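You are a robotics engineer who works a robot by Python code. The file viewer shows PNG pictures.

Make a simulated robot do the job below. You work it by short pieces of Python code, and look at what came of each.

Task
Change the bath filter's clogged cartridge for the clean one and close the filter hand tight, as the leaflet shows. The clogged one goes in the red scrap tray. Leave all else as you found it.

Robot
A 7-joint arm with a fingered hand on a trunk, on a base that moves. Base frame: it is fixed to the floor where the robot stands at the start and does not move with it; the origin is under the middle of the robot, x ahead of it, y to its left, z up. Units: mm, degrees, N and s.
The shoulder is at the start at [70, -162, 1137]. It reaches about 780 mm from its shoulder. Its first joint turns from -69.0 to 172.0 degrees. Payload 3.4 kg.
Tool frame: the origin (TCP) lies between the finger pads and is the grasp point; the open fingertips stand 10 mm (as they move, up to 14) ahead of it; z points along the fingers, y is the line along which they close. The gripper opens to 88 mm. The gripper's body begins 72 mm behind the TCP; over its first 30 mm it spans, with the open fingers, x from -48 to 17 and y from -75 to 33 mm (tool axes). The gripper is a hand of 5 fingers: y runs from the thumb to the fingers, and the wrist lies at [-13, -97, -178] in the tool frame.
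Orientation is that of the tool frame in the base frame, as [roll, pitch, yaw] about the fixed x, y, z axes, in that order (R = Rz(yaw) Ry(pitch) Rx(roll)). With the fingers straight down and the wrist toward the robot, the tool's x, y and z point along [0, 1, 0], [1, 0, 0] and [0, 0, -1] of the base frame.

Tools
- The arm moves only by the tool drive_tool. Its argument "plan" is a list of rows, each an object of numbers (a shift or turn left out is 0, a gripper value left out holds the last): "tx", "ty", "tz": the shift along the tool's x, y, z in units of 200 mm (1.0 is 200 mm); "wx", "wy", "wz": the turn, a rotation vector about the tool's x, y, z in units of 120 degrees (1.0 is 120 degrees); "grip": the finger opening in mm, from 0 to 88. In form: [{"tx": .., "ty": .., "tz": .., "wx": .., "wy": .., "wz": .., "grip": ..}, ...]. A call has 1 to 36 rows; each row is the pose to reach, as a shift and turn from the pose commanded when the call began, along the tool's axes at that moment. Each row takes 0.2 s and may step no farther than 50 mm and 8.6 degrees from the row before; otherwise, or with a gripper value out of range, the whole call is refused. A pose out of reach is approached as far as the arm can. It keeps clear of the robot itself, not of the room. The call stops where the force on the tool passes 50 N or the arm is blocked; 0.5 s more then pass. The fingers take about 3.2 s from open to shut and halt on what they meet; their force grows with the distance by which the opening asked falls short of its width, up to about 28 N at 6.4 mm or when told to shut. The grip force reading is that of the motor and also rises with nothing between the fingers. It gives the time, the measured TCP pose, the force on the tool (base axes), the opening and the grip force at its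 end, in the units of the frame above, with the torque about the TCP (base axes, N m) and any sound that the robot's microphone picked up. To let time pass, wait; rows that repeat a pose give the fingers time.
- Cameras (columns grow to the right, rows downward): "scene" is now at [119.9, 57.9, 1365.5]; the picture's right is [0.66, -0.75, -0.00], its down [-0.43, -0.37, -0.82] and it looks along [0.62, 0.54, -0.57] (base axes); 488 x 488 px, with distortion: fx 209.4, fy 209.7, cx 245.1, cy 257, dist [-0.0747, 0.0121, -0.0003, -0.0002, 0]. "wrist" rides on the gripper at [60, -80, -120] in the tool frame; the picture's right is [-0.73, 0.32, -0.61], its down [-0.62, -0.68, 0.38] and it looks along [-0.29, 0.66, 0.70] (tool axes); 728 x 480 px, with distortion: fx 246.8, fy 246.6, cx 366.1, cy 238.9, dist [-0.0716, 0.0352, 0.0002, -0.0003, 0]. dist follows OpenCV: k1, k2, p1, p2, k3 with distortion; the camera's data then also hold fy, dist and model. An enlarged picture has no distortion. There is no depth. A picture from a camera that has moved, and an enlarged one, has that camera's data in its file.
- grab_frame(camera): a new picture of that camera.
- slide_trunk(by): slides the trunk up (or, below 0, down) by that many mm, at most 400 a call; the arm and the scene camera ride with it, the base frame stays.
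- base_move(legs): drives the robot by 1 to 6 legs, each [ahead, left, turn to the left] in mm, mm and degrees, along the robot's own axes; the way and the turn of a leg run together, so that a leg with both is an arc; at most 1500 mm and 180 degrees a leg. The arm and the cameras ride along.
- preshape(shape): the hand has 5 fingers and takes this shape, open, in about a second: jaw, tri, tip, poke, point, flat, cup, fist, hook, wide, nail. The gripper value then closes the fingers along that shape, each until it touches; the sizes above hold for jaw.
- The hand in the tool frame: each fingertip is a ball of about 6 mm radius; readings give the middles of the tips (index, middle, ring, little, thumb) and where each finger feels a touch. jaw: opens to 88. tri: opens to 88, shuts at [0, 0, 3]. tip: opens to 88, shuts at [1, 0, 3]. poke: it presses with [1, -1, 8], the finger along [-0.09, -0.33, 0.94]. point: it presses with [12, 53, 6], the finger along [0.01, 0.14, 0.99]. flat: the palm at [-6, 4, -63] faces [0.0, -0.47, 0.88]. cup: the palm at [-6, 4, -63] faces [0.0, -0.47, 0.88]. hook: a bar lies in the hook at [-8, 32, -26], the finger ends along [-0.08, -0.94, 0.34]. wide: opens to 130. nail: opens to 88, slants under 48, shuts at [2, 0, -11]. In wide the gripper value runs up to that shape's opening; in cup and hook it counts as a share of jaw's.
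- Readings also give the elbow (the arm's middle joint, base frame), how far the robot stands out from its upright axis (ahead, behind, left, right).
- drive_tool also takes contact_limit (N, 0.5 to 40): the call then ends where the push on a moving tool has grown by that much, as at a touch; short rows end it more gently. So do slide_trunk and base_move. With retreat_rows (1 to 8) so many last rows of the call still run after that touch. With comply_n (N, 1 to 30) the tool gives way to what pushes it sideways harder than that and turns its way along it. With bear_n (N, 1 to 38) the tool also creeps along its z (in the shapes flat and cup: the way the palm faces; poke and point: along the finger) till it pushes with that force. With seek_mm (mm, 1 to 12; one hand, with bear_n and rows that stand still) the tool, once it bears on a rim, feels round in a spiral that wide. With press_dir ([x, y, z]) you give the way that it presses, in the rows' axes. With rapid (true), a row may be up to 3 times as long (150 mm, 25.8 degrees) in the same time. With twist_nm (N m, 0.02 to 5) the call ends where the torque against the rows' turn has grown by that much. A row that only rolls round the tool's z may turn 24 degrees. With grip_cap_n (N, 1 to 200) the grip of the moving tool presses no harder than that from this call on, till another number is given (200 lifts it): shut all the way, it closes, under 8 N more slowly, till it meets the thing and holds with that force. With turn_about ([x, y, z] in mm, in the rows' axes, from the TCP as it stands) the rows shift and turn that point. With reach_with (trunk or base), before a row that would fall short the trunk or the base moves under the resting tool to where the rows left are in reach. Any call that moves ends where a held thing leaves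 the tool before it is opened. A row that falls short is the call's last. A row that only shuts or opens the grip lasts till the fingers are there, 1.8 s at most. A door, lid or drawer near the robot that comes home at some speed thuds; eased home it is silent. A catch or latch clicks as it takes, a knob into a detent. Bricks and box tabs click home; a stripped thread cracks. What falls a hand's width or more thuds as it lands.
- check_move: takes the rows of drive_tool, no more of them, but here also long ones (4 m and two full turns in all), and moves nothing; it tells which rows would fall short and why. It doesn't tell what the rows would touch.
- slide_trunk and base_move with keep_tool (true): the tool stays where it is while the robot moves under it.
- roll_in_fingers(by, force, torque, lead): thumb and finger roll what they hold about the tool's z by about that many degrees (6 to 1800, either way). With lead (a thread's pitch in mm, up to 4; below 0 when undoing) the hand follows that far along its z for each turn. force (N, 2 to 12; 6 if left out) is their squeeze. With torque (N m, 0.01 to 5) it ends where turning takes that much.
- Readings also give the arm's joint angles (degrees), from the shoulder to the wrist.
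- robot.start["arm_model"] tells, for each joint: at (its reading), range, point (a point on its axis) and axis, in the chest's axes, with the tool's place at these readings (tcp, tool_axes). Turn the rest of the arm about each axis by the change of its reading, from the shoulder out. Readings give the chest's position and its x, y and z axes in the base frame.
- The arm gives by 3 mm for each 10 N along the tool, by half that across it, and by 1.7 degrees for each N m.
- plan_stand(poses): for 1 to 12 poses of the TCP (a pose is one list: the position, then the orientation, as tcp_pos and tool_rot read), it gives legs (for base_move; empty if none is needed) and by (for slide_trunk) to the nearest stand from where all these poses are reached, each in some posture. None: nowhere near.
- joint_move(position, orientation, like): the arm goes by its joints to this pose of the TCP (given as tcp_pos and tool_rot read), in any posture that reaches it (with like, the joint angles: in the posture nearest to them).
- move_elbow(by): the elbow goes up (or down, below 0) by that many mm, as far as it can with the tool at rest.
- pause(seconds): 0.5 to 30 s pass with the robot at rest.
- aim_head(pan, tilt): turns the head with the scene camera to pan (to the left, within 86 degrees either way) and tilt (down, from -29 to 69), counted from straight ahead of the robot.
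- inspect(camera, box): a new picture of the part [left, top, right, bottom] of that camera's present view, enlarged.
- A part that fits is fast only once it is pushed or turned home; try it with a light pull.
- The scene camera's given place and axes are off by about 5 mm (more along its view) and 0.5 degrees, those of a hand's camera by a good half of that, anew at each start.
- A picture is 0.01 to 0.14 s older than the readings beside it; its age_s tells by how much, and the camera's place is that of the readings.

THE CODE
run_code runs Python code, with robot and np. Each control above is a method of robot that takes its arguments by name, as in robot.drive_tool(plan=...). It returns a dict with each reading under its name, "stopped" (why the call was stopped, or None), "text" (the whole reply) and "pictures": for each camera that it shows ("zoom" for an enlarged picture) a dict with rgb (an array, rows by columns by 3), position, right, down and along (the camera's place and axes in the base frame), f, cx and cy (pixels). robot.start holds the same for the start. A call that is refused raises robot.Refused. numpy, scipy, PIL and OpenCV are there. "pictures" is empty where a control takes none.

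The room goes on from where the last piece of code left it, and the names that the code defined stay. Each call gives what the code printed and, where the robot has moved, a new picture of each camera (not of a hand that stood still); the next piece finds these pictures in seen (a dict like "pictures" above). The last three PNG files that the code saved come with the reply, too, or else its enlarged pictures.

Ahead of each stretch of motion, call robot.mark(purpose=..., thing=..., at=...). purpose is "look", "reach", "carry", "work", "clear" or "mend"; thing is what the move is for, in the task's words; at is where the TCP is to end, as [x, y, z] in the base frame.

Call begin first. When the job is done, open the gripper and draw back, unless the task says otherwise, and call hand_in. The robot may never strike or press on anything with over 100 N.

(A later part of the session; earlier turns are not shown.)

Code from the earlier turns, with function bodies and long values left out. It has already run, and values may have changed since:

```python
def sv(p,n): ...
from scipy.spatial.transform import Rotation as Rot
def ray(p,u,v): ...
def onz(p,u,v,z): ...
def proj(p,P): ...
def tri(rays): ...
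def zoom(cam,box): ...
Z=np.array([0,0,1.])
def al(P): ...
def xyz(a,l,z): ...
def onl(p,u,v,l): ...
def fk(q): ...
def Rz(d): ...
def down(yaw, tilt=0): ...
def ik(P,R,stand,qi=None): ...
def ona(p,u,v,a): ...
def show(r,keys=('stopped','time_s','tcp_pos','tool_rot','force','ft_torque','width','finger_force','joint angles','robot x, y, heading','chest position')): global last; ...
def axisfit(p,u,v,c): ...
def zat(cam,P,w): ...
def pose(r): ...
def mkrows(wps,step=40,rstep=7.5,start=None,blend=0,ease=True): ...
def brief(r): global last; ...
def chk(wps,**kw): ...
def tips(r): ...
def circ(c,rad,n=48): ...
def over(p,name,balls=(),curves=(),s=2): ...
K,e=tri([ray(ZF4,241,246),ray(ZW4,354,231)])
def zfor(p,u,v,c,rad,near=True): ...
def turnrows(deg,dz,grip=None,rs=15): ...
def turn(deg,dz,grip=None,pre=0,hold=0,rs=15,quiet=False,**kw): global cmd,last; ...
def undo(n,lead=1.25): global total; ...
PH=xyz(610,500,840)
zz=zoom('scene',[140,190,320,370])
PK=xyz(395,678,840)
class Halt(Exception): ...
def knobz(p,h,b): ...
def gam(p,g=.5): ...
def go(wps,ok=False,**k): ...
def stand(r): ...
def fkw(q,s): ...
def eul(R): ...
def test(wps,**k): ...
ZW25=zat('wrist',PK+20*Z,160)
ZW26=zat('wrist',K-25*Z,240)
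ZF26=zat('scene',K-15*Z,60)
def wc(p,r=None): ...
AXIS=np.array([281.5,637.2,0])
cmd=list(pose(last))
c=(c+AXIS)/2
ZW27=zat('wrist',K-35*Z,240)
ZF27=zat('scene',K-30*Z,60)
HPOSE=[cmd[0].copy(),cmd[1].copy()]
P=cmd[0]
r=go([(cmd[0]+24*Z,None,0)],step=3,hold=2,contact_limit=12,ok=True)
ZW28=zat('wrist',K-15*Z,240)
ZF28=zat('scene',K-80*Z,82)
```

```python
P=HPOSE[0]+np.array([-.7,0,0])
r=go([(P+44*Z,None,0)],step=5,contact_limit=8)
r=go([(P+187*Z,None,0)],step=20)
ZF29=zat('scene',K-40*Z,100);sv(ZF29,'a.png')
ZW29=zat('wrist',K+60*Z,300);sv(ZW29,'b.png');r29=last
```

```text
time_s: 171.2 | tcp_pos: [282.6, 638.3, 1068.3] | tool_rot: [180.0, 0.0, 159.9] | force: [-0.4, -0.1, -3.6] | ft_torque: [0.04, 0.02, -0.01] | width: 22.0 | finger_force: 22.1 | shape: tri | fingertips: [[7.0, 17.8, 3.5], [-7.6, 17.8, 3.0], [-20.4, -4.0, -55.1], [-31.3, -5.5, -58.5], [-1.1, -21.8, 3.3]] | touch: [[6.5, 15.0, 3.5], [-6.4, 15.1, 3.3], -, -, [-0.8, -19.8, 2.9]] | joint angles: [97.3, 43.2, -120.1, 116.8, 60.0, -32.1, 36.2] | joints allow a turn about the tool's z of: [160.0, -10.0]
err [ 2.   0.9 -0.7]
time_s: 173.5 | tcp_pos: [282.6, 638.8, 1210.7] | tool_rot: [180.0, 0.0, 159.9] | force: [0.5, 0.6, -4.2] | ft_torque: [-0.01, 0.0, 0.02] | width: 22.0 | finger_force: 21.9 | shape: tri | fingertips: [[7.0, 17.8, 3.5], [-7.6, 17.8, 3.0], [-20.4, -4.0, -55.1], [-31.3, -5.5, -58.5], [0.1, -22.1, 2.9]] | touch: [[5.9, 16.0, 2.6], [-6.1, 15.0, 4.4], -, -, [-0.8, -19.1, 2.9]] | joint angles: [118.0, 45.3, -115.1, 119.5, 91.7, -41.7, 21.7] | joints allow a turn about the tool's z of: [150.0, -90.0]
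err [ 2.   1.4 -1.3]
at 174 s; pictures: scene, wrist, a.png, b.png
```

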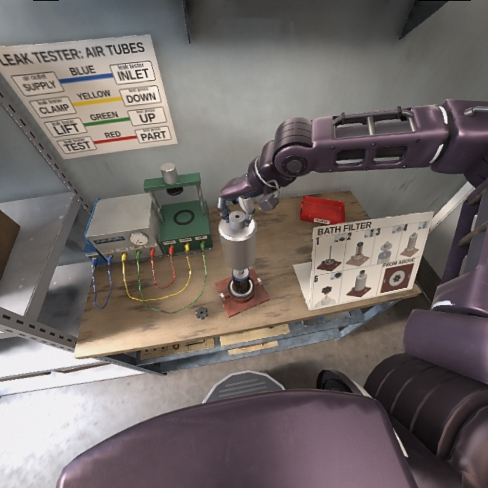

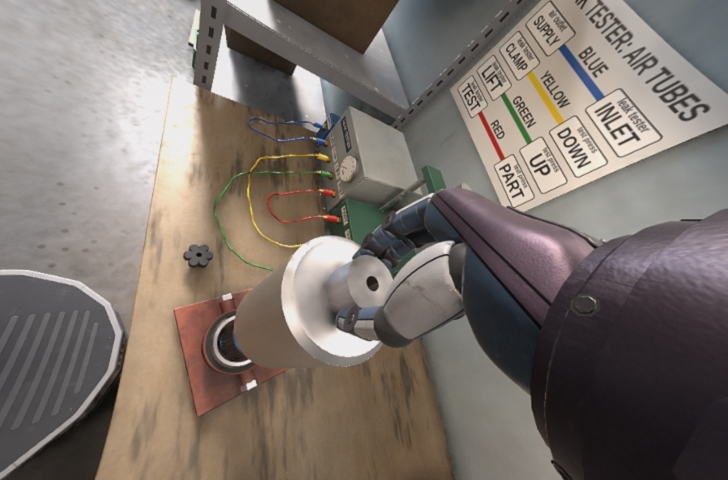

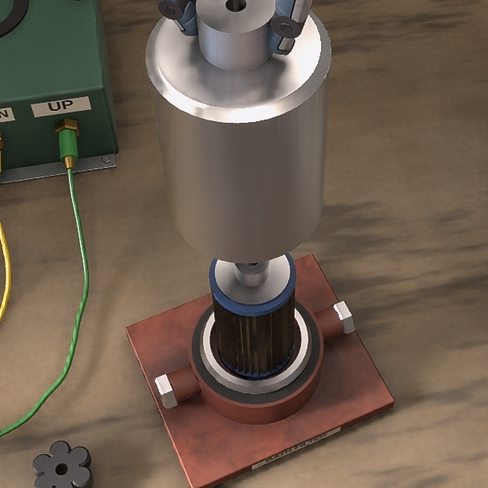

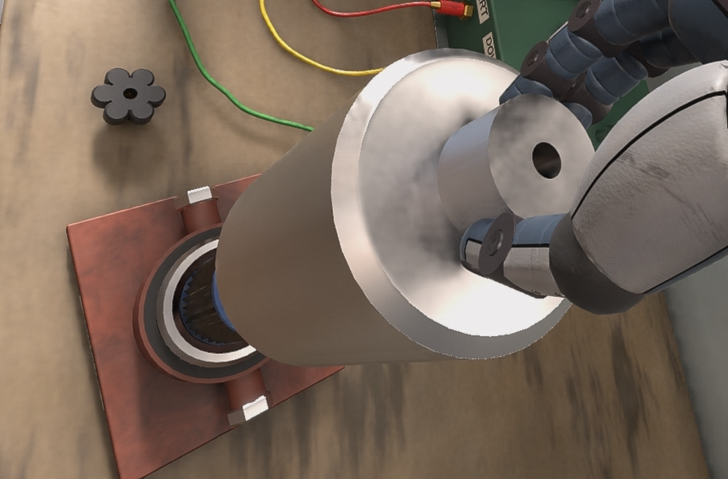

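```python
zb_=zfor(ZF29,250,262,K,44);print(zb_,zfor(wc(ZW29),215,270,AXIS,44))
assert zb_>1055
P=cmd[0]
r=go([(np.r_[PH[:2],P[2]+3],down(66),0),(PH+156*Z,down(66),0)],step=28,blend=30)
r=go([(PH+130*Z,None,0)],step=2.5,contact_limit=4.5,ok=True)
ZF30=zat('scene',K-40*Z,100);sv(ZF30,'a.png')
ZW30=zat('wrist',PH+100*Z,300);sv(ZW30,'b.png')
```

```text
1072.8 1073.7
time_s: 177.1 | tcp_pos: [441.8, 655.4, 994.9] | tool_rot: [179.9, -0.3, 155.8] | force: [0.1, -0.4, -3.3] | ft_torque: [0.02, 0.01, 0.0] | width: 22.0 | finger_force: 21.7 | shape: tri | fingertips: [[7.0, 17.8, 3.5], [-7.6, 17.8, 3.0], [-20.4, -4.0, -55.1], [-31.3, -5.5, -58.5], [0.1, -22.1, 2.9]] | touch: [[6.3, 15.8, 3.4], [-6.4, 14.6, 4.1], -, -, [-1.1, -18.8, 2.8]] | joint angles: [80.3, 27.8, -109.6, 63.8, 108.9, -29.3, -24.2] | joints allow a turn about the tool's z of: [0.0, -30.0]
err [ 2.4  0.4 -1.1]
time_s: 179.5 | tcp_pos: [441.8, 655.8, 980.5] | tool_rot: [179.9, -0.3, 155.8] | force: [-0.6, -0.8, -1.8] | ft_torque: [0.01, 0.0, -0.02] | width: 22.0 | finger_force: 21.4 | shape: tri | fingertips: [[7.0, 17.8, 3.5], [-7.6, 17.8, 3.0], [-20.4, -4.0, -55.1], [-31.3, -5.5, -58.5], [-0.8, -22.2, 2.5]] | touch: [[6.8, 15.0, 2.6], [-6.6, 14.8, 4.0], -, -, [-0.7, -19.6, 3.5]] | joint angles: [77.8, 26.9, -108.2, 61.3, 108.9, -29.0, -26.2] | joints allow a turn about the tool's z of: [0.0, -30.0] | stopped in row 9: the force on the tool changed by as much as was asked; the commanded pose now lies on the row's line, as far along as the tool got
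resync; stopped: stopped in row 9: the force on the tool changed by as much as was asked; the commanded pose now lies on the row's line, as far along as the tool got [ 2.4  0.8 10.5]
at 180 s; pictures: scene, wrist, a.png, b.png
```

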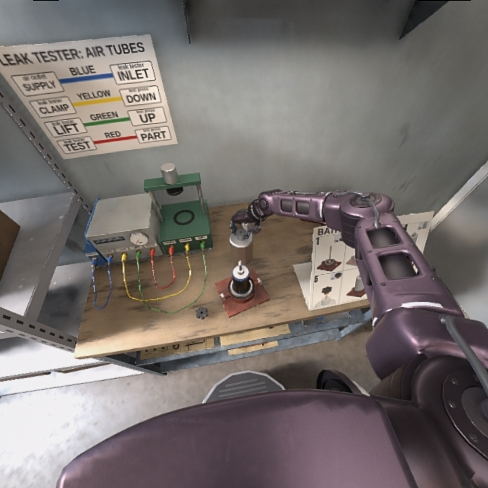

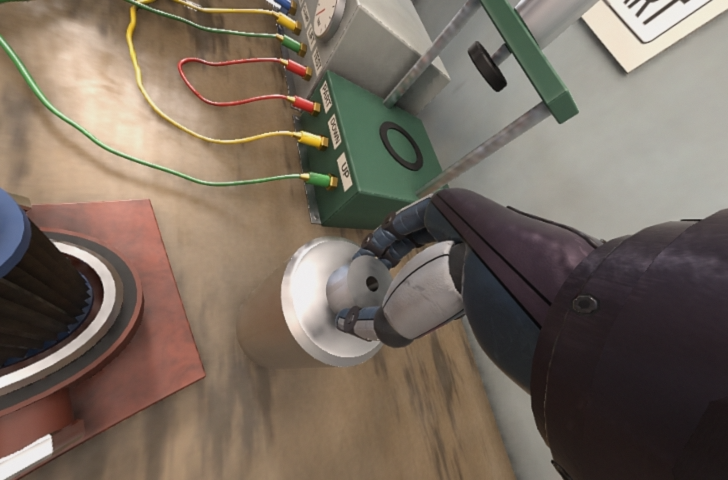

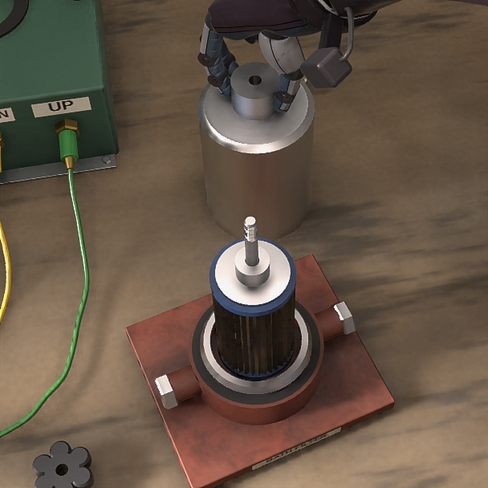

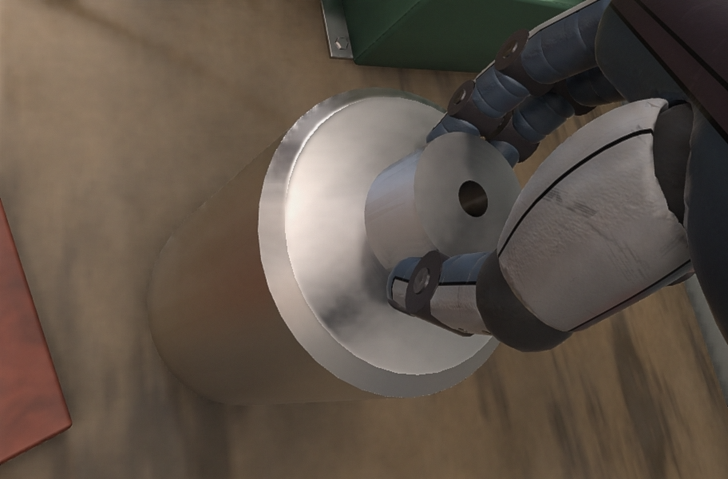

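```python
HPARK=[cmd[0].copy(),cmd[1].copy()]
ZF31=zat('scene',K-80*Z,50);over(ZF31,'a.png')
```

```text
at 180 s; pictures: a.png
```

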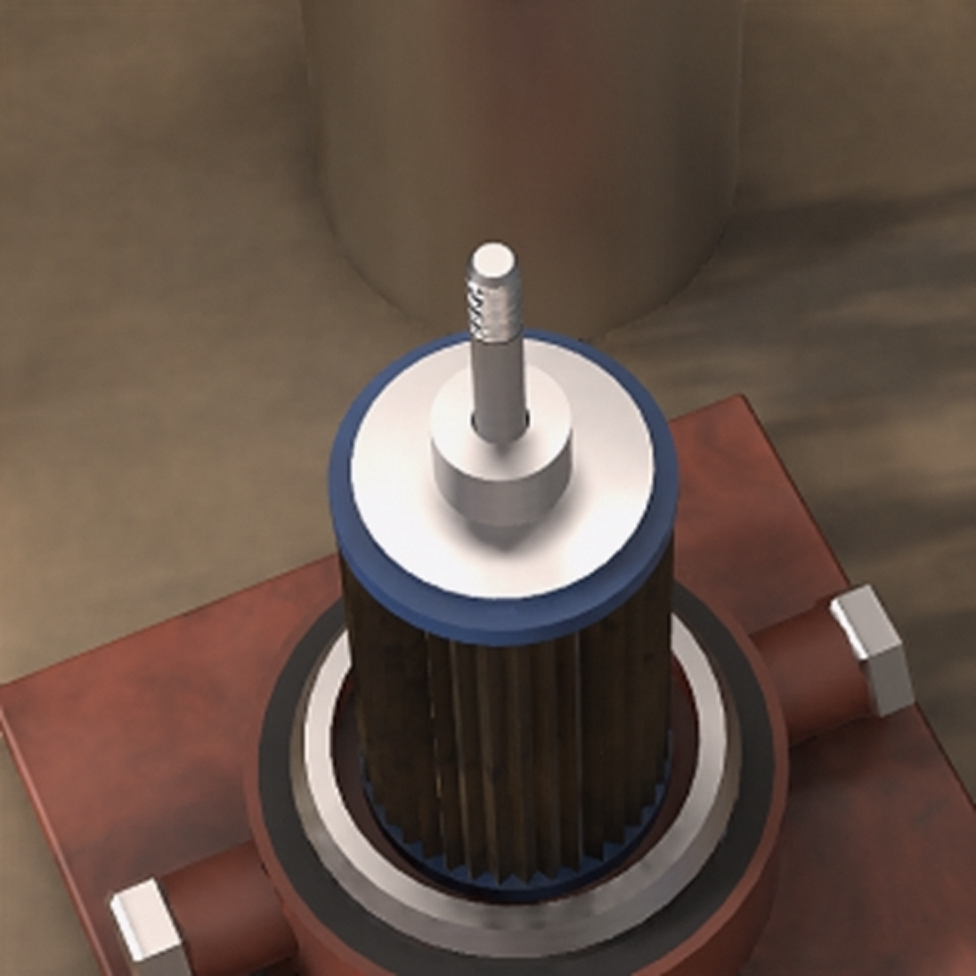

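```python
h=lambda u,v:((u+.5)/2-.5,(v+.5)/2-.5)
cs=onz(ZF31,*h(493,260),1046.5);print(cs)
for n,uv in dict(bosstop=(501,423),bossL=(431,423),plate=(503,468),plateL=(351,468),cartL=(329,481),cartC=(504,481),rodL=(471,370),ringL=(290,765),ringin=(331,745)).items():print(n,axisfit(ZF31,*h(*uv),cs))
print(zfor(ZF31,*h(503,527),cs,11),zfor(ZF31,*h(507,631),cs,28),zfor(ZF31,*h(518,903),cs,28))
```

```text
[ 282.7  634.4 1046.5]
bosstop (np.float64(0.3), np.float64(1001.0))
bossL (np.float64(10.5), np.float64(1002.3))
plate (np.float64(0.4), np.float64(987.4))
plateL (np.float64(23.5), np.float64(991.9))
cartL (np.float64(27.1), np.float64(989.2))
cartC (np.float64(0.5), np.float64(983.4))
rodL (np.float64(4.0), np.float64(1016.8))
ringL (np.float64(39.1), np.float64(896.7))
ringin (np.float64(31.6), np.float64(900.6))
987.9 985.2 886.7
at 180 s; pictures: none, as the robot has not moved
```

```python
robot.mark(purpose='clear',thing='filter housing',at=list(cmd[0]+90*Z))
r=go([(cmd[0],None,52)])
robot.mark(purpose='reach',thing='cartridge cap plate',at=[281.5,637.2,998.5])
r=go([(cmd[0]+100*Z,None,52),(AXIS+1085*Z,down(60),46),(AXIS+1030*Z,None,44)],blend=22,step=30)
ZW32=zat('wrist',AXIS+1015*Z,240);sv(ZW32,'b.png')
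ZF32=zat('scene',K-40*Z,60);sv(ZF32,'c.png')
```

```text
time_s: 181.0 | tcp_pos: [439.9, 655.9, 978.4] | tool_rot: [179.9, -0.3, 155.8] | force: [0.2, 0.7, -1.5] | mean force: [-0.13, 0.03, -0.17] | ft_torque: [-0.01, 0.03, 0.02] | width: 52.2 | finger_force: 0.0 | shape: tri | fingertips: [[7.0, 32.8, 3.9], [-7.6, 32.5, 3.2], [-22.1, -6.5, -46.3], [-31.7, -7.0, -52.1], [0.1, -33.0, 2.0]] | joint angles: [77.6, 26.8, -108.0, 61.0, 109.0, -29.0, -26.5] | joints allow a turn about the tool's z of: [0.0, -30.0]
err [-1.9  0.1 -2.1]
time_s: 183.8 | tcp_pos: [281.1, 635.4, 1030.8] | tool_rot: [179.8, 0.4, 150.2] | force: [0.8, -0.1, -0.3] | ft_torque: [0.02, 0.02, -0.02] | width: 43.9 | finger_force: 0.1 | shape: tri | fingertips: [[6.7, 28.0, 3.9], [-6.6, 28.0, 2.6], [-20.7, -6.4, -46.7], [-30.5, -6.3, -52.3], [-0.1, -29.2, 2.4]] | joint angles: [89.1, 42.8, -118.2, 117.3, 41.4, -38.1, 56.0] | joints allow a turn about the tool's z of: [140.0, -20.0]
err [-0.4 -1.8  0.8]
at 184 s; pictures: scene, wrist, b.png, c.png
```

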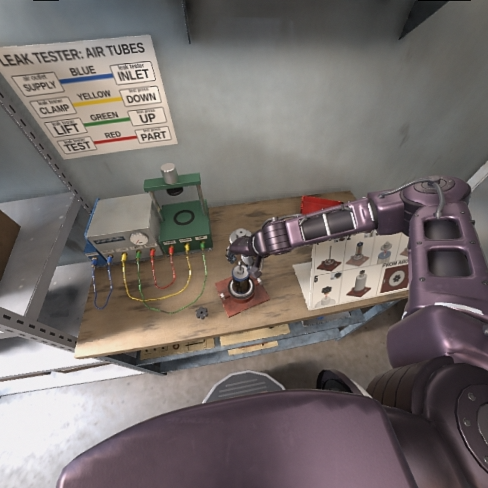

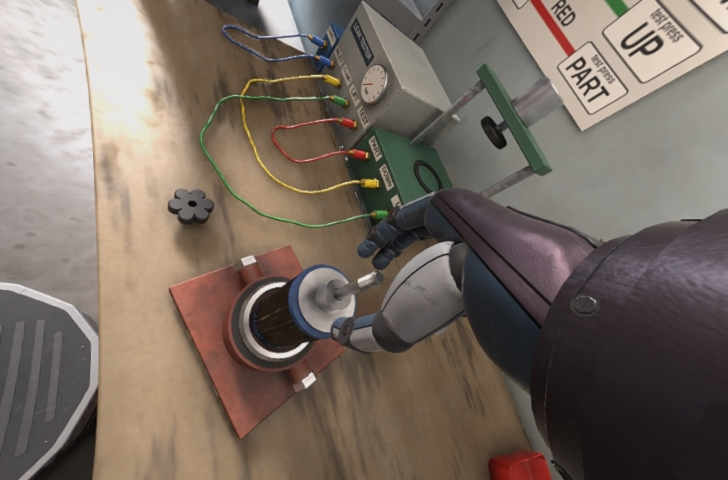

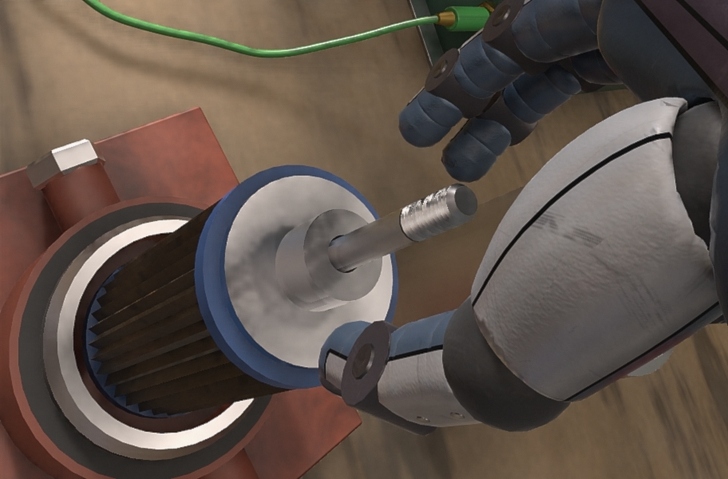

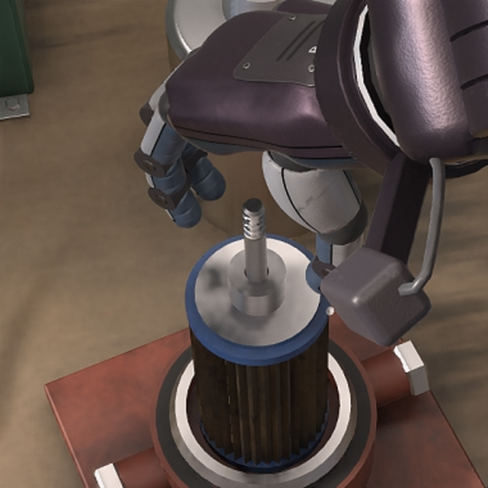

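```python
c=onz(wc(ZW32),465,200,1046.5);print(c,axisfit(wc(ZW32),343,254,c),axisfit(wc(ZW32),310,269,c),zfor(wc(ZW32),204,265,c,27.7))
cmd=list(pose(last));c=(c+AXIS)/2;c[2]=0
r=go([(c+1006*Z,down(60),38),(c+999*Z,None,38)],step=8,contact_limit=4)
r=go([(cmd[0],None,0)],hold=3,grip_cap_n=12)
CPOSE=[cmd[0].copy(),cmd[1].copy()]
ZW33=zat('wrist',AXIS+1005*Z,200);sv(ZW33,'a.png')
r=go([(cmd[0]+20*Z,None,0)],step=3,hold=2,contact_limit=4,ok=True)
ZW34=zat('wrist',AXIS+1015*Z,200);sv(ZW34,'b.png')
```

```text
[ 281.6  637.5 1046.5] (np.float64(0.4), np.float64(1001.7)) (np.float64(0.6), np.float64(985.9)) 986.5
time_s: 185.5 | tcp_pos: [280.3, 637.9, 996.9] | tool_rot: [-179.9, -0.2, 149.7] | force: [0.5, 0.4, 1.2] | ft_torque: [-0.08, 0.01, -0.02] | width: 36.9 | finger_force: 0.0 | shape: tri | fingertips: [[6.6, 24.5, 3.2], [-7.2, 24.8, 3.3], [-20.6, -5.8, -45.5], [-30.2, -6.7, -52.5], [0.4, -24.6, 3.3]] | touch: [-, -, -, -, [-0.3, -26.0, 9.0]] | joint angles: [84.1, 40.9, -118.5, 113.3, 36.2, -36.3, 58.7] | joints allow a turn about the tool's z of: [140.0, -20.0]
err [-1.2  0.6 -2.1]
time_s: 187.4 | tcp_pos: [280.2, 637.5, 997.3] | tool_rot: [-180.0, -0.2, 149.7] | force: [-0.1, -1.2, 0.8] | mean force: [0.07, -0.14, 0.88] | ft_torque: [0.05, -0.04, -0.01] | width: 30.6 | finger_force: 8.3 | shape: tri | fingertips: [[7.3, 19.8, 3.5], [-6.6, 23.5, 3.8], [-21.3, -6.6, -53.3], [-31.2, -6.7, -57.5], [-0.8, -22.6, 2.1]] | touch: [[5.8, 20.9, 8.5], [-4.1, 21.9, 10.3], -, -, [-6.1, -24.5, 7.9]] | joint angles: [84.1, 41.0, -118.5, 113.4, 36.2, -36.3, 58.7] | joints allow a turn about the tool's z of: [140.0, -20.0]
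err [-1.3  0.2 -1.7]
time_s: 189.6 | tcp_pos: [280.6, 638.8, 1016.2] | tool_rot: [-179.9, -0.2, 149.7] | force: [-0.2, -0.7, -0.1] | mean force: [-0.1, 0.19, 0.0] | ft_torque: [0.0, -0.03, 0.02] | width: 30.5 | finger_force: 8.1 | shape: tri | fingertips: [[7.3, 19.8, 3.5], [-6.6, 23.5, 3.8], [-20.4, -4.2, -54.2], [-31.6, -5.2, -58.8], [-0.8, -22.6, 2.1]] | touch: [[5.6, 21.6, 10.3], [-2.7, 22.1, 10.5], -, -, [-5.9, -23.7, 8.7]] | joint angles: [87.2, 41.6, -118.4, 115.6, 39.6, -37.5, 57.6] | joints allow a turn about the tool's z of: [140.0, -20.0]
err [-0.9  1.5 -2.8]
at 190 s; pictures: scene, wrist, a.png, b.png
```

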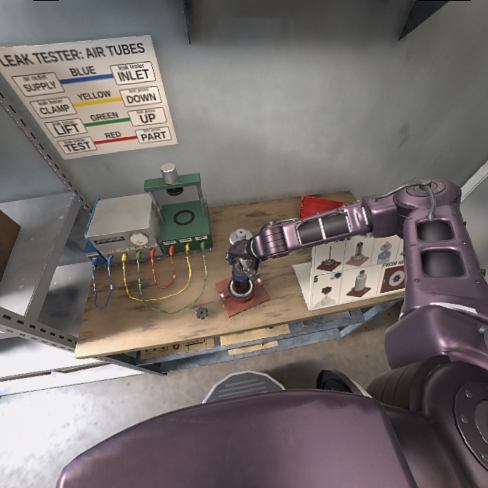

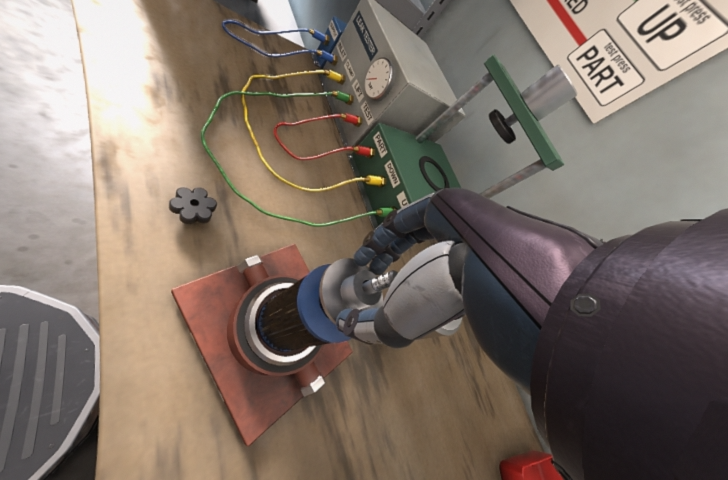

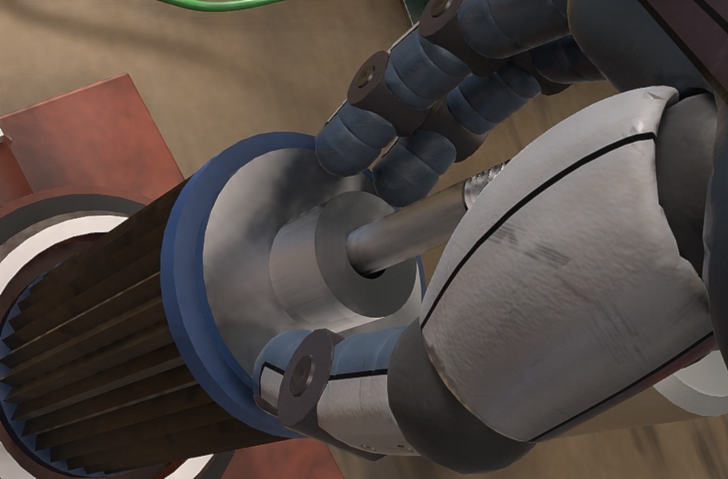

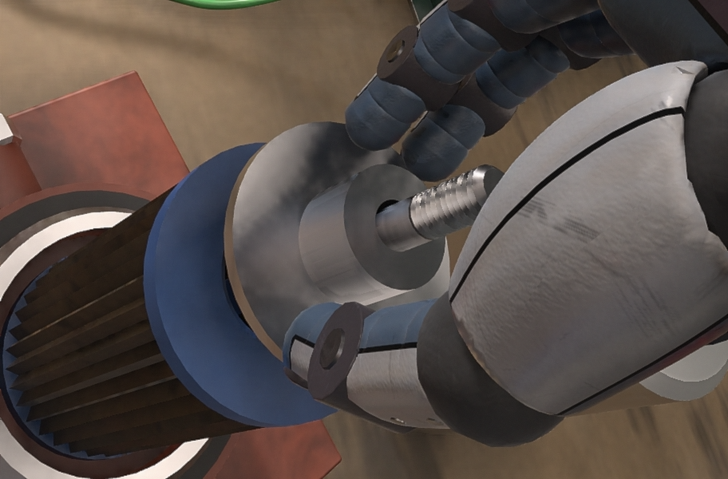

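```python
robot.mark(purpose='mend',thing='cartridge cap plate',at=[281.5,637.2,1000])
r=go([(CPOSE[0]+1.0*Z,None,0)],step=5,contact_limit=3,ok=True)
r=go([(cmd[0],None,42)])
r=go([(CPOSE[0]+np.array([.8,-.3,3.0]),None,42)])
r=go([(cmd[0],None,0)],hold=3,grip_cap_n=12)
ZW35=zat('wrist',AXIS+1005*Z,200);sv(ZW35,'a.png')
```

```text
time_s: 190.9 | tcp_pos: [280.4, 638.6, 998.7] | tool_rot: [-179.9, -0.3, 149.7] | force: [0.4, 0.4, -0.5] | ft_torque: [0.0, 0.01, 0.03] | width: 30.5 | finger_force: 8.3 | shape: tri | fingertips: [[7.3, 19.8, 3.5], [-6.6, 23.5, 3.8], [-20.4, -4.2, -54.2], [-31.6, -5.2, -58.8], [-0.8, -22.6, 2.1]] | touch: [[4.3, 21.9, 10.0], [-3.2, 21.7, 10.5], -, -, [-6.0, -24.4, 8.9]] | joint angles: [83.8, 41.1, -117.9, 113.6, 36.6, -36.7, 58.2] | joints allow a turn about the tool's z of: [140.0, -20.0]
err [-1.1  1.3 -1.3]
time_s: 191.9 | tcp_pos: [280.2, 638.7, 999.1] | tool_rot: [-179.9, -0.2, 149.7] | force: [-1.2, 0.5, -0.6] | mean force: [0.57, -0.4, -0.03] | ft_torque: [-0.02, 0.01, 0.02] | width: 41.7 | finger_force: 0.0 | shape: tri | fingertips: [[6.6, 27.1, 2.6], [-6.8, 26.7, 2.8], [-20.3, -6.7, -46.4], [-30.1, -6.8, -52.1], [0.4, -28.5, 3.2]] | joint angles: [83.8, 41.1, -117.9, 113.6, 36.6, -36.7, 58.2] | joints allow a turn about the tool's z of: [140.0, -20.0]
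err [-1.3  1.4 -0.9]
time_s: 192.4 | tcp_pos: [279.0, 637.8, 999.0] | tool_rot: [-179.9, -0.2, 149.7] | force: [0.8, -0.8, 1.3] | ft_torque: [0.01, 0.04, -0.02] | width: 42.1 | finger_force: 0.0 | shape: tri | fingertips: [[6.6, 27.1, 2.6], [-6.8, 26.7, 2.8], [-20.3, -6.7, -46.4], [-30.1, -6.8, -52.1], [0.4, -28.5, 3.2]] | joint angles: [84.1, 41.3, -117.9, 113.9, 36.9, -36.8, 58.0] | joints allow a turn about the tool's z of: [140.0, -20.0]
err [-3.3  0.8 -3. ]
time_s: 194.6 | tcp_pos: [279.1, 637.9, 998.8] | tool_rot: [-179.9, -0.2, 149.7] | force: [0.7, 0.0, -0.6] | mean force: [-0.06, -0.04, 0.12] | ft_torque: [0.01, -0.03, 0.01] | width: 15.4 | finger_force: 12.0 | shape: tri | fingertips: [[7.4, 11.3, 2.4], [-6.9, 12.2, 3.2], [-19.7, -5.3, -51.8], [-29.7, -6.3, -57.2], [-0.3, -14.8, 2.7]] | touch: [[6.3, 8.2, 3.3], [-5.9, 9.0, 2.6], -, -, [-0.2, -11.0, 2.3]] | joint angles: [84.1, 41.3, -117.9, 113.8, 36.9, -36.8, 58.0] | joints allow a turn about the tool's z of: [140.0, -20.0]
err [-3.2  0.9 -3.2]
at 195 s; pictures: scene, wrist, a.png
```

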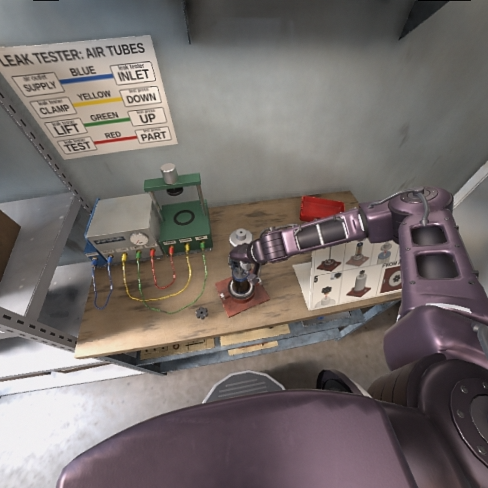

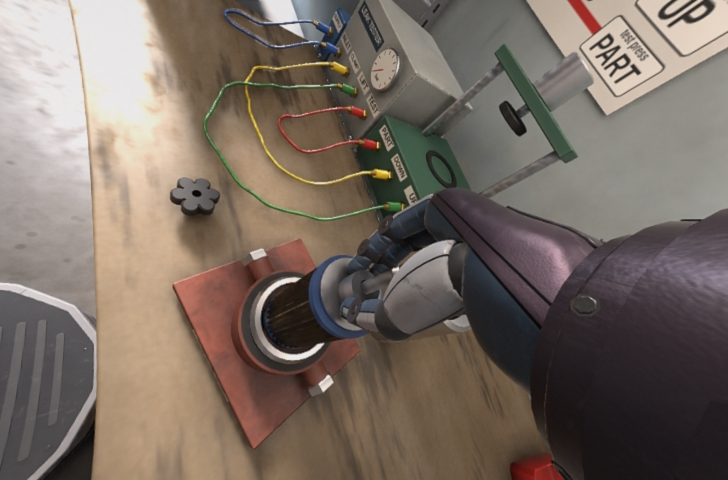

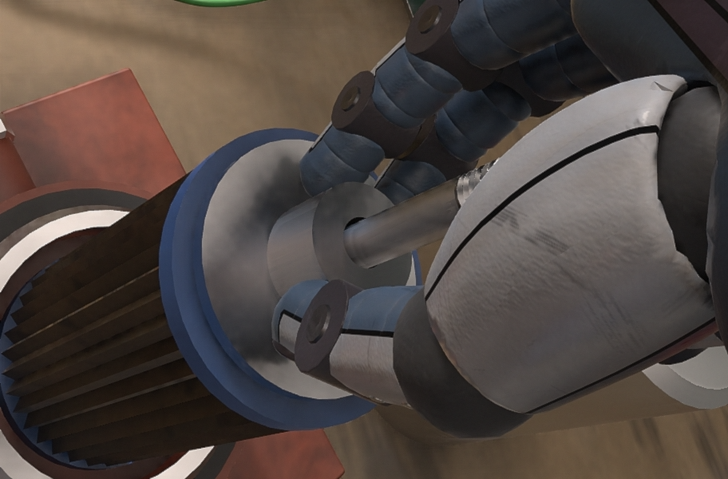

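```python
r35=last;cmd=list(pose(last));CPOSE=[cmd[0].copy(),cmd[1].copy()]
PC=xyz(450,392,838)
robot.mark(purpose='carry',thing='cartridge cap plate',at=list(PC+15*Z))
r=go([(cmd[0]+80*Z,None,0)],step=5,contact_limit=5,ok=True)
ZW36=zat('wrist',AXIS+1060*Z,200);sv(ZW36,'a.png');r36=last
ZF36=zat('scene',K,50);sv(ZF36,'b.png')
```

```text
time_s: 198.4 | tcp_pos: [281.1, 637.7, 1081.1] | tool_rot: [-179.9, -0.2, 149.7] | force: [0.5, 0.0, -0.4] | ft_torque: [-0.04, 0.02, 0.0] | width: 14.0 | finger_force: 12.2 | shape: tri | fingertips: [[6.1, 11.2, 3.0], [-6.9, 12.2, 3.2], [-20.9, -3.6, -55.0], [-30.5, -4.6, -59.0], [-1.1, -14.9, 3.3]] | touch: [[4.7, 8.2, 3.2], [-6.5, 8.7, 2.7], -, -, [-1.2, -11.7, 3.0]] | joint angles: [98.1, 43.4, -118.5, 120.9, 51.6, -39.9, 53.7] | joints allow a turn about the tool's z of: [150.0, -10.0]
err [ 2.  -0.2  2.3]
at 198 s; pictures: scene, wrist, a.png, b.png
```

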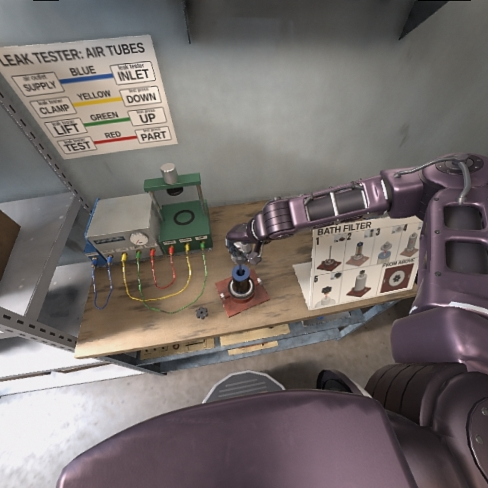

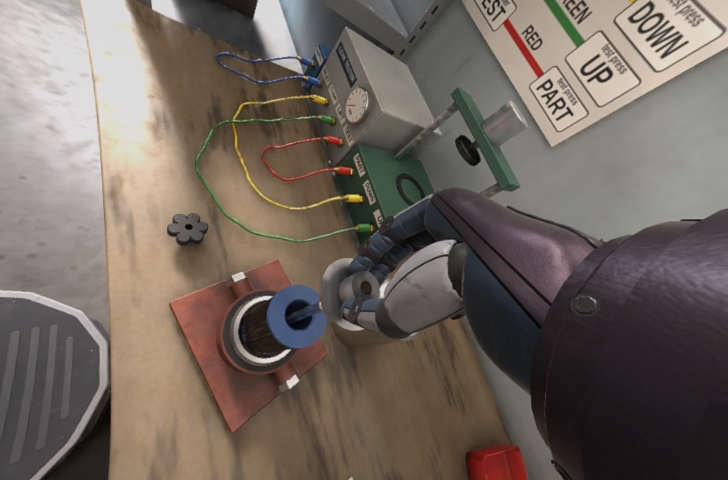

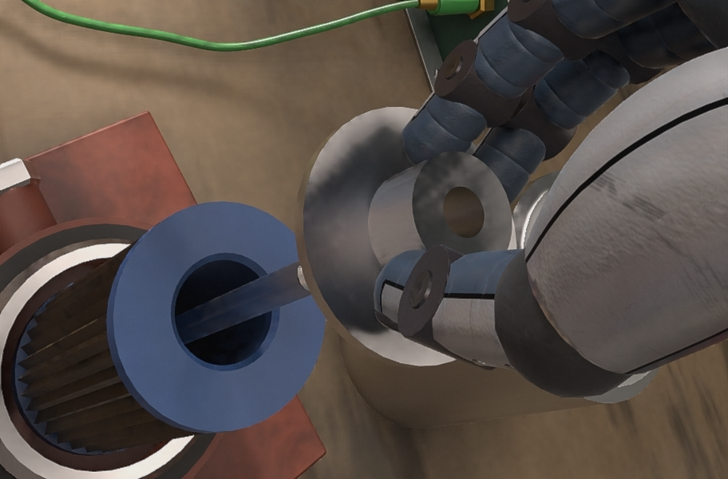

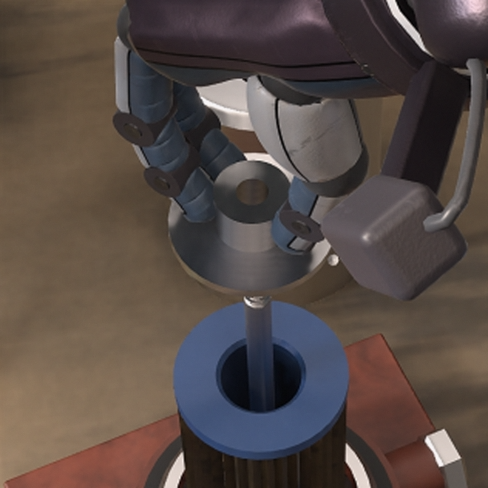

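```python
print(al(onz(zz,*h(913,640),838)),al(onz(zz,*h(822,403),838)),al(onz(zz,*h(932,205),1095)),al(onz(zz,*h(703,578),848)))
r=go([(PC+247*Z,down(22),0),(PC+180*Z,down(18),0),(PC+30*Z,down(18),0)],blend=30,step=32)
r=go([(PC+8*Z,None,0)],step=2.2,contact_limit=2.5,ok=True)
print(al(np.array(r['elbow'])))
ZW37=zat('wrist',PC+15*Z,200);sv(ZW37,'a.png')
```

```text
[345.3 301.7 838. ] [535.6 303.5 838. ] [ 498.9  302.  1095. ] [409.1 429.9 848. ]
time_s: 201.4 | tcp_pos: [321.3, 504.7, 869.7] | tool_rot: [-179.6, 0.1, 108.4] | force: [0.0, 0.2, -1.4] | ft_torque: [0.0, -0.01, -0.02] | width: 13.4 | finger_force: 12.0 | shape: tri | fingertips: [[6.5, 12.4, 2.9], [-6.9, 12.2, 3.2], [-20.9, -3.6, -55.0], [-30.5, -4.6, -59.0], [-0.2, -15.7, 3.3]] | touch: [[6.3, 7.9, 2.8], [-5.8, 9.2, 2.8], -, -, [-1.1, -11.1, 3.2]] | joint angles: [63.9, 47.9, -118.1, 99.9, 7.0, -45.9, 101.9] | joints allow a turn about the tool's z of: [110.0, -330.0]
err [ 3.8 -0.6  1.7]
time_s: 203.2 | tcp_pos: [318.7, 505.7, 860.8] | tool_rot: [-179.6, 0.1, 108.4] | force: [-0.6, 0.0, 0.9] | ft_torque: [-0.01, 0.01, 0.02] | width: 12.6 | finger_force: 12.5 | shape: tri | fingertips: [[6.5, 12.4, 2.9], [-7.4, 13.2, 4.1], [-20.9, -3.6, -55.0], [-30.5, -4.6, -59.0], [-0.2, -15.7, 3.3]] | touch: [[5.9, 7.9, 2.5], [-5.8, 9.5, 3.5], -, -, [-0.6, -10.8, 3.2]] | joint angles: [62.2, 47.2, -117.3, 98.3, 5.8, -45.5, 102.5] | joints allow a turn about the tool's z of: [110.0, -160.0] | stopped in row 7: the force on the tool changed by as much as was asked; the commanded pose now lies on the row's line, as far along as the tool got
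resync; stopped: stopped in row 7: the force on the tool changed by as much as was asked; the commanded pose now lies on the row's line, as far along as the tool got [ 1.2  0.4 14.8]
[ 265.8  215.3 1221.3]
at 203 s; pictures: scene, wrist, a.png
```

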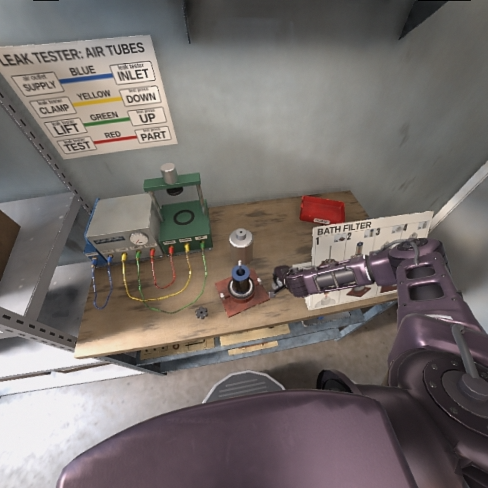

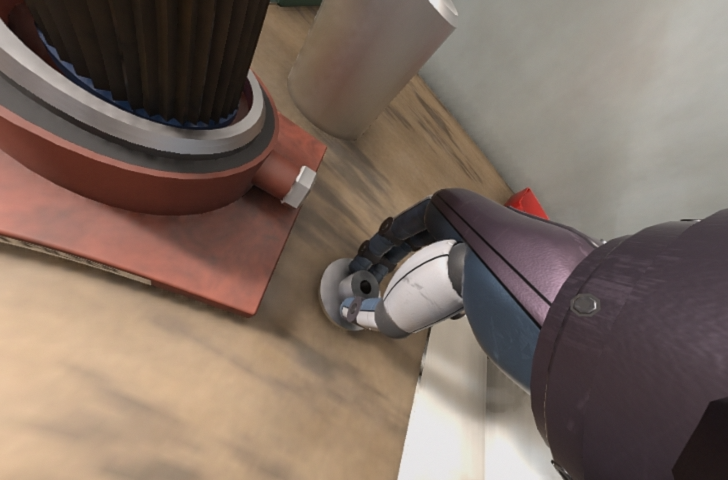

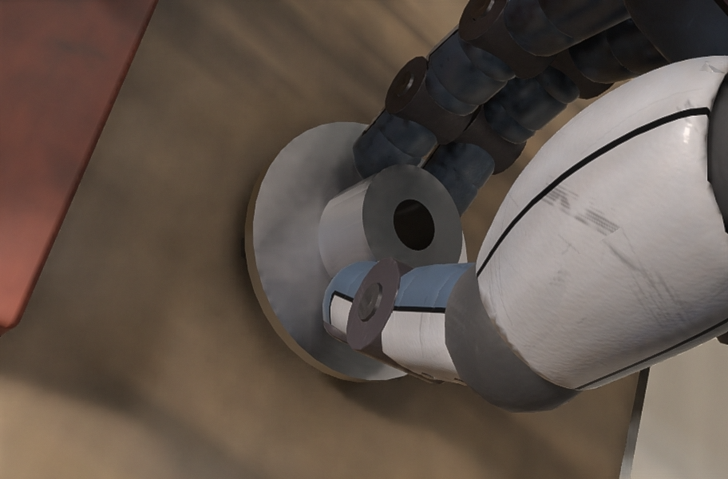

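```python
CPARK=[cmd[0].copy(),cmd[1].copy()]
robot.mark(purpose='clear',thing='cartridge cap plate',at=list(cmd[0]+60*Z))
r=go([(cmd[0],None,40)])
ZW38=zat('wrist',PC+15*Z,200);sv(ZW38,'a.png')
r=go([(cmd[0]+60*Z,None,60)],step=25)
ZW39=zat('wrist',PC+15*Z,160);sv(ZW39,'b.png');r39=last
zz2=zoom('scene',[140,190,320,370]);sv(zz2,'c.png')
```

```text
time_s: 204.8 | tcp_pos: [318.7, 505.7, 860.7] | tool_rot: [-179.6, 0.1, 108.4] | force: [-0.3, 0.6, 0.0] | mean force: [0.01, -0.07, 0.13] | ft_torque: [-0.01, -0.01, 0.02] | width: 40.2 | finger_force: 0.0 | shape: tri | fingertips: [[8.1, 25.2, 2.5], [-6.9, 25.9, 3.9], [-21.5, -5.9, -47.5], [-30.5, -7.4, -54.5], [-0.3, -27.0, 4.3]] | joint angles: [62.2, 47.2, -117.3, 98.2, 5.8, -45.5, 102.5] | joints allow a turn about the tool's z of: [110.0, -160.0]
err [ 0.   0.  -0.1]
time_s: 206.1 | tcp_pos: [319.3, 505.4, 920.7] | tool_rot: [-179.6, 0.1, 108.3] | force: [0.2, 0.2, -0.8] | ft_torque: [0.04, 0.03, 0.0] | width: 61.2 | finger_force: 0.0 | shape: tri | fingertips: [[8.4, 36.2, 3.6], [-6.6, 35.7, 3.5], [-21.5, -5.9, -47.5], [-31.0, -7.4, -51.9], [-0.4, -37.7, 3.5]] | joint angles: [70.6, 52.5, -118.1, 109.8, 13.2, -50.5, 97.0] | joints allow a turn about the tool's z of: [100.0, -340.0]
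err [ 0.6 -0.3 -0.1]
at 206 s; pictures: scene, wrist, a.png, b.png, c.png
```

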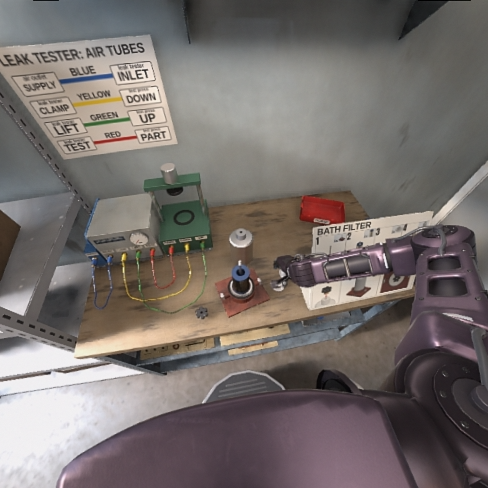

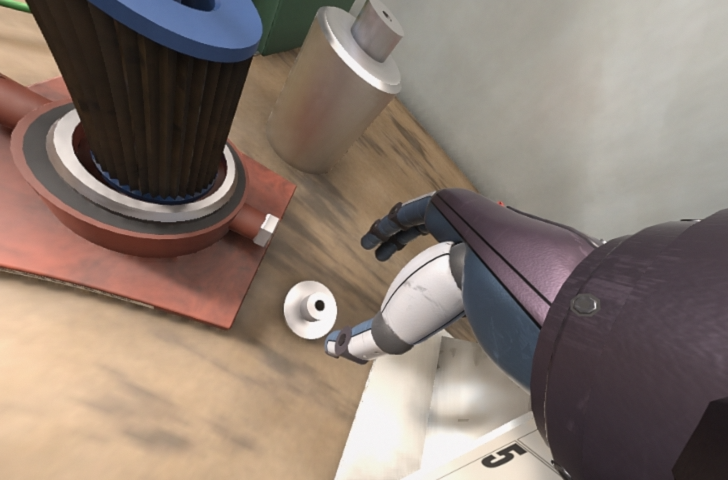

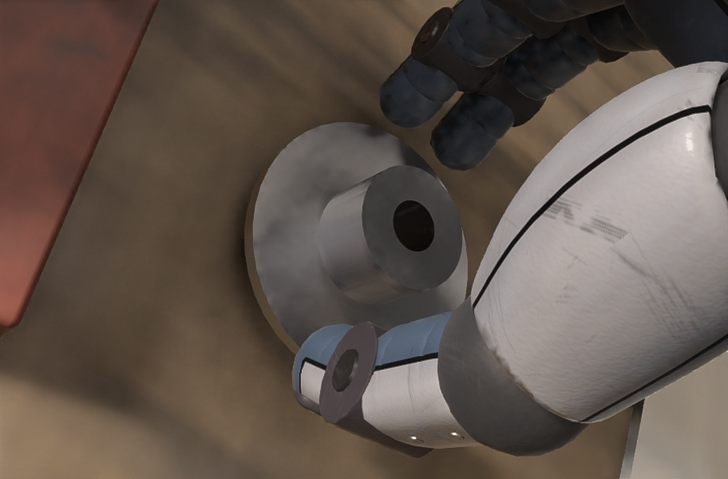

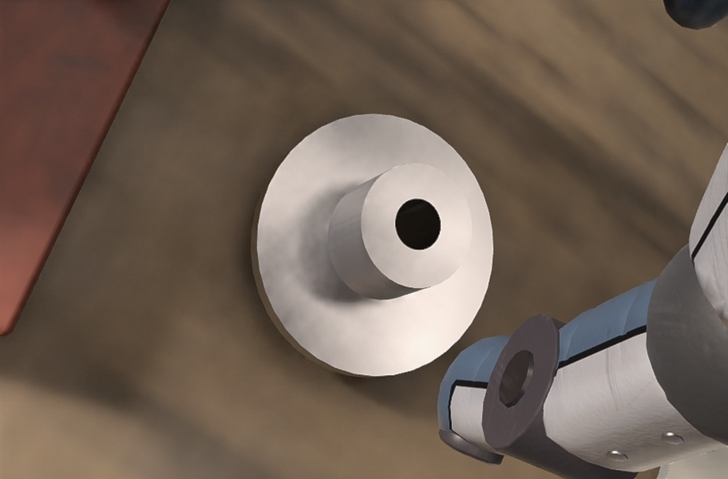

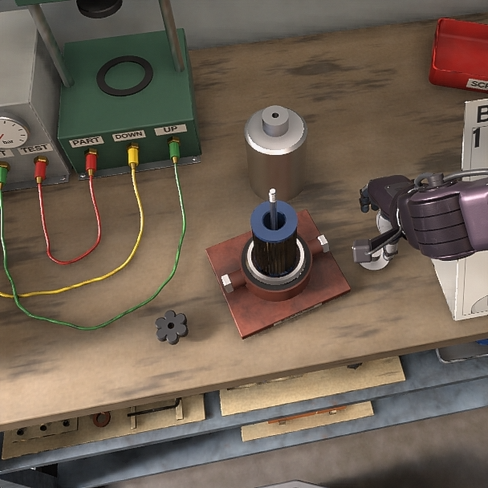

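```python
def lean(yaw,t=20): return down(yaw)@Rot.from_euler('y',t,degrees=True).as_matrix()
def dleaf(P):
    a,l,z=al(P);e=np.array([154,257.]);n=np.linalg.norm(e);s=np.clip((np.array([a-345,z-838])@e)/n**2,0,1)
    return np.linalg.norm([a-345-s*154,z-838-s*257,l-np.clip(l,-119,305)])
def clear(q,s):
    p,R,pts=fkw(q,s)
    seg=lambda a,b,r:min(dleaf(a+(b-a)*f) for f in np.linspace(0,1,12))-r
    return np.array([seg(pts[1],pts[3],60),seg(pts[3],pts[5],50),seg(pts[5],p+R@np.array([-13,0,-60]),48),dleaf(p+R@np.array([60,-80,-120]))-25])
res=[]
for hd in (47,62,77):
  for l in (100,0,-100):
    b=xyz(15,l,0);s=(b[0],b[1],hd,1338)
    for nm,Pp,yaws in (('tray',xyz(765,70,932),(0,20)),('cart',xyz(602,-40,928),(20,40,60))):
      for yaw in yaws:
        q,e,pts=ik(Pp,lean(yaw),s,np.array([70,50,-100,70,60,-40,20.]))
        if e<1: print(hd,l,nm,yaw,q.round(),clear(q,s).round())
```

```text
47 100 tray 0 [ 58.  42. -81.  41.  54. -28.  75.] [ 74.  22. 104. 171.]
47 100 tray 20 [ 54.  33. -39.  19.  77. -33.  -3.] [ 63.  18. 125. 163.]
47 100 cart 20 [ 25.  78. -65.  89.  31. -15.  88.] [193. -39. -37.  11.]
47 100 cart 40 [ 10.  72. -40.  78. 108. -22. -12.] [179.  -8.   2.  12.]
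47 100 cart 60 [ 53.  71. -95.  63. 160. -34. -65.] [156.  21.  43.  22.]
47 0 tray 0 [ 59.  25. -69.  26.  44. -32.  72.] [ 65.  15. 104. 171.]
47 0 cart 20 [ 43.  68. -80.  94.  22. -30.  99.] [195. -39. -37.  11.]
47 0 cart 40 [ 47.  68. -83.  85.  69. -14.  40.] [194.  -1.   2.  12.]
47 0 cart 60 [ 29.  60. -50.  72. 105. -37. -24.] [167.  27.  43.  22.]
47 -100 cart 20 [ 51.  55. -84.  91.  22. -41. 103.] [196. -39. -37.  11.]
47 -100 cart 40 [ 48.  56. -78.  84.  48. -26.  60.] [202.  -0.   2.  12.]
47 -100 cart 60 [ 52.  53. -81.  72. 101. -25.  -6.] [189.  37.  43.  22.]
62 100 tray 0 [ 40.  63. -65.  55.  48. -28.  84.] [ 79.  30. 104. 171.]
62 100 tray 20 [ 34.  59. -45.  41.  90. -26.  14.] [ 64.  23. 125. 163.]
62 100 cart 20 [  9.  92. -73.  91. 127.  17.  10.] [195. -39. -37.  11.]
62 100 cart 40 [  40.   90. -103.   79.   49.   19.   72.] [184.  -6.   2.  12.]
62 100 cart 60 [  40.   85. -101.   65.   17.   37.   89.] [160.  23.  43.  22.]
62 0 tray 0 [ 48.  52. -67.  50.  40. -36.  90.] [ 60.  26. 104. 171.]
62 0 tray 20 [ 49.  52. -68.  40.  77. -24.  38.] [ 62.  31. 125. 163.]
62 0 cart 20 [ 18.  85. -68.  98.  -1. -25. 133.] [195. -39. -37.  11.]
62 0 cart 40 [  48.   85. -100.   89.  124.    4.   -4.] [195.  -0.   2.  12.]
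62 0 cart 60 [-10.  74. -21.  77. 127. -27. -37.] [171.  30.  43.  22.]
62 -100 tray 0 [ 59.  33. -74.  28.  43. -35.  87.] [ 60.  23. 104. 171.]
62 -100 tray 20 [ 59.  30. -61.  12.  77. -25.  24.] [ 63.  26. 125. 162.]
62 -100 cart 20 [ 30.  72. -68.  98.  15. -39. 114.] [196. -39. -37.  11.]
62 -100 cart 40 [ 41.  75. -81.  91.  28. -17.  91.] [204.  -0.   2.  12.]
62 -100 cart 60 [ 22.  70. -52.  80. 103. -22.  -7.] [191.  37.  44.  22.]
77 100 tray 0 [ 16.  80. -62.  58.  46. -15. 108.] [116.  54. 104. 171.]
77 100 tray 20 [ 40.  78. -99.  45.  21.  13. 130.] [112.  63. 125. 163.]
77 100 cart 20 [  0.  96. -93.  88. 112.  40.  45.] [193. -39. -37.  11.]
77 100 cart 40 [  4.  94. -98.  75.  83.  44.  58.] [178.  -6.   2.  12.]
77 100 cart 60 [  30.   89. -124.   60.   60.   55.   67.] [154.  23.  44.  22.]
77 0 tray 0 [ 22.  69. -48.  59.  40. -32.  99.] [ 77.  38. 104. 171.]
77 0 tray 20 [ 30.  71. -62.  49.  88. -15.  43.] [ 85.  50. 125. 163.]
77 0 cart 20 [  87.  103. -147.   98.  -24.  -23.  161.] [195. -39. -37.  11.]
77 0 cart 40 [ 10.  95. -85.  88.  96.  26.  39.] [192.  -1.   2.  12.]
77 0 cart 60 [  38.   92. -110.   76.   49.   31.   69.] [177.  32.  44.  22.]
77 -100 tray 0 [ 43.  57. -61.  48.  38. -39.  98.] [ 58.  32. 104. 171.]
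77 -100 tray 20 [ 46.  59. -70.  41.  71. -22.  57.] [ 67.  42. 125. 163.]
77 -100 cart 20 [  3.  89. -60. 102.  -5. -34. 152.] [197. -39. -37.  11.]
77 -100 cart 40 [  7.  90. -65.  94. 144.  15. -13.] [202.  -0.   2.  12.]
77 -100 cart 60 [ 38.  88. -96.  83.  39.  13.  76.] [193.  38.  44.  22.]
at 206 s; pictures: none, as the robot has not moved
```

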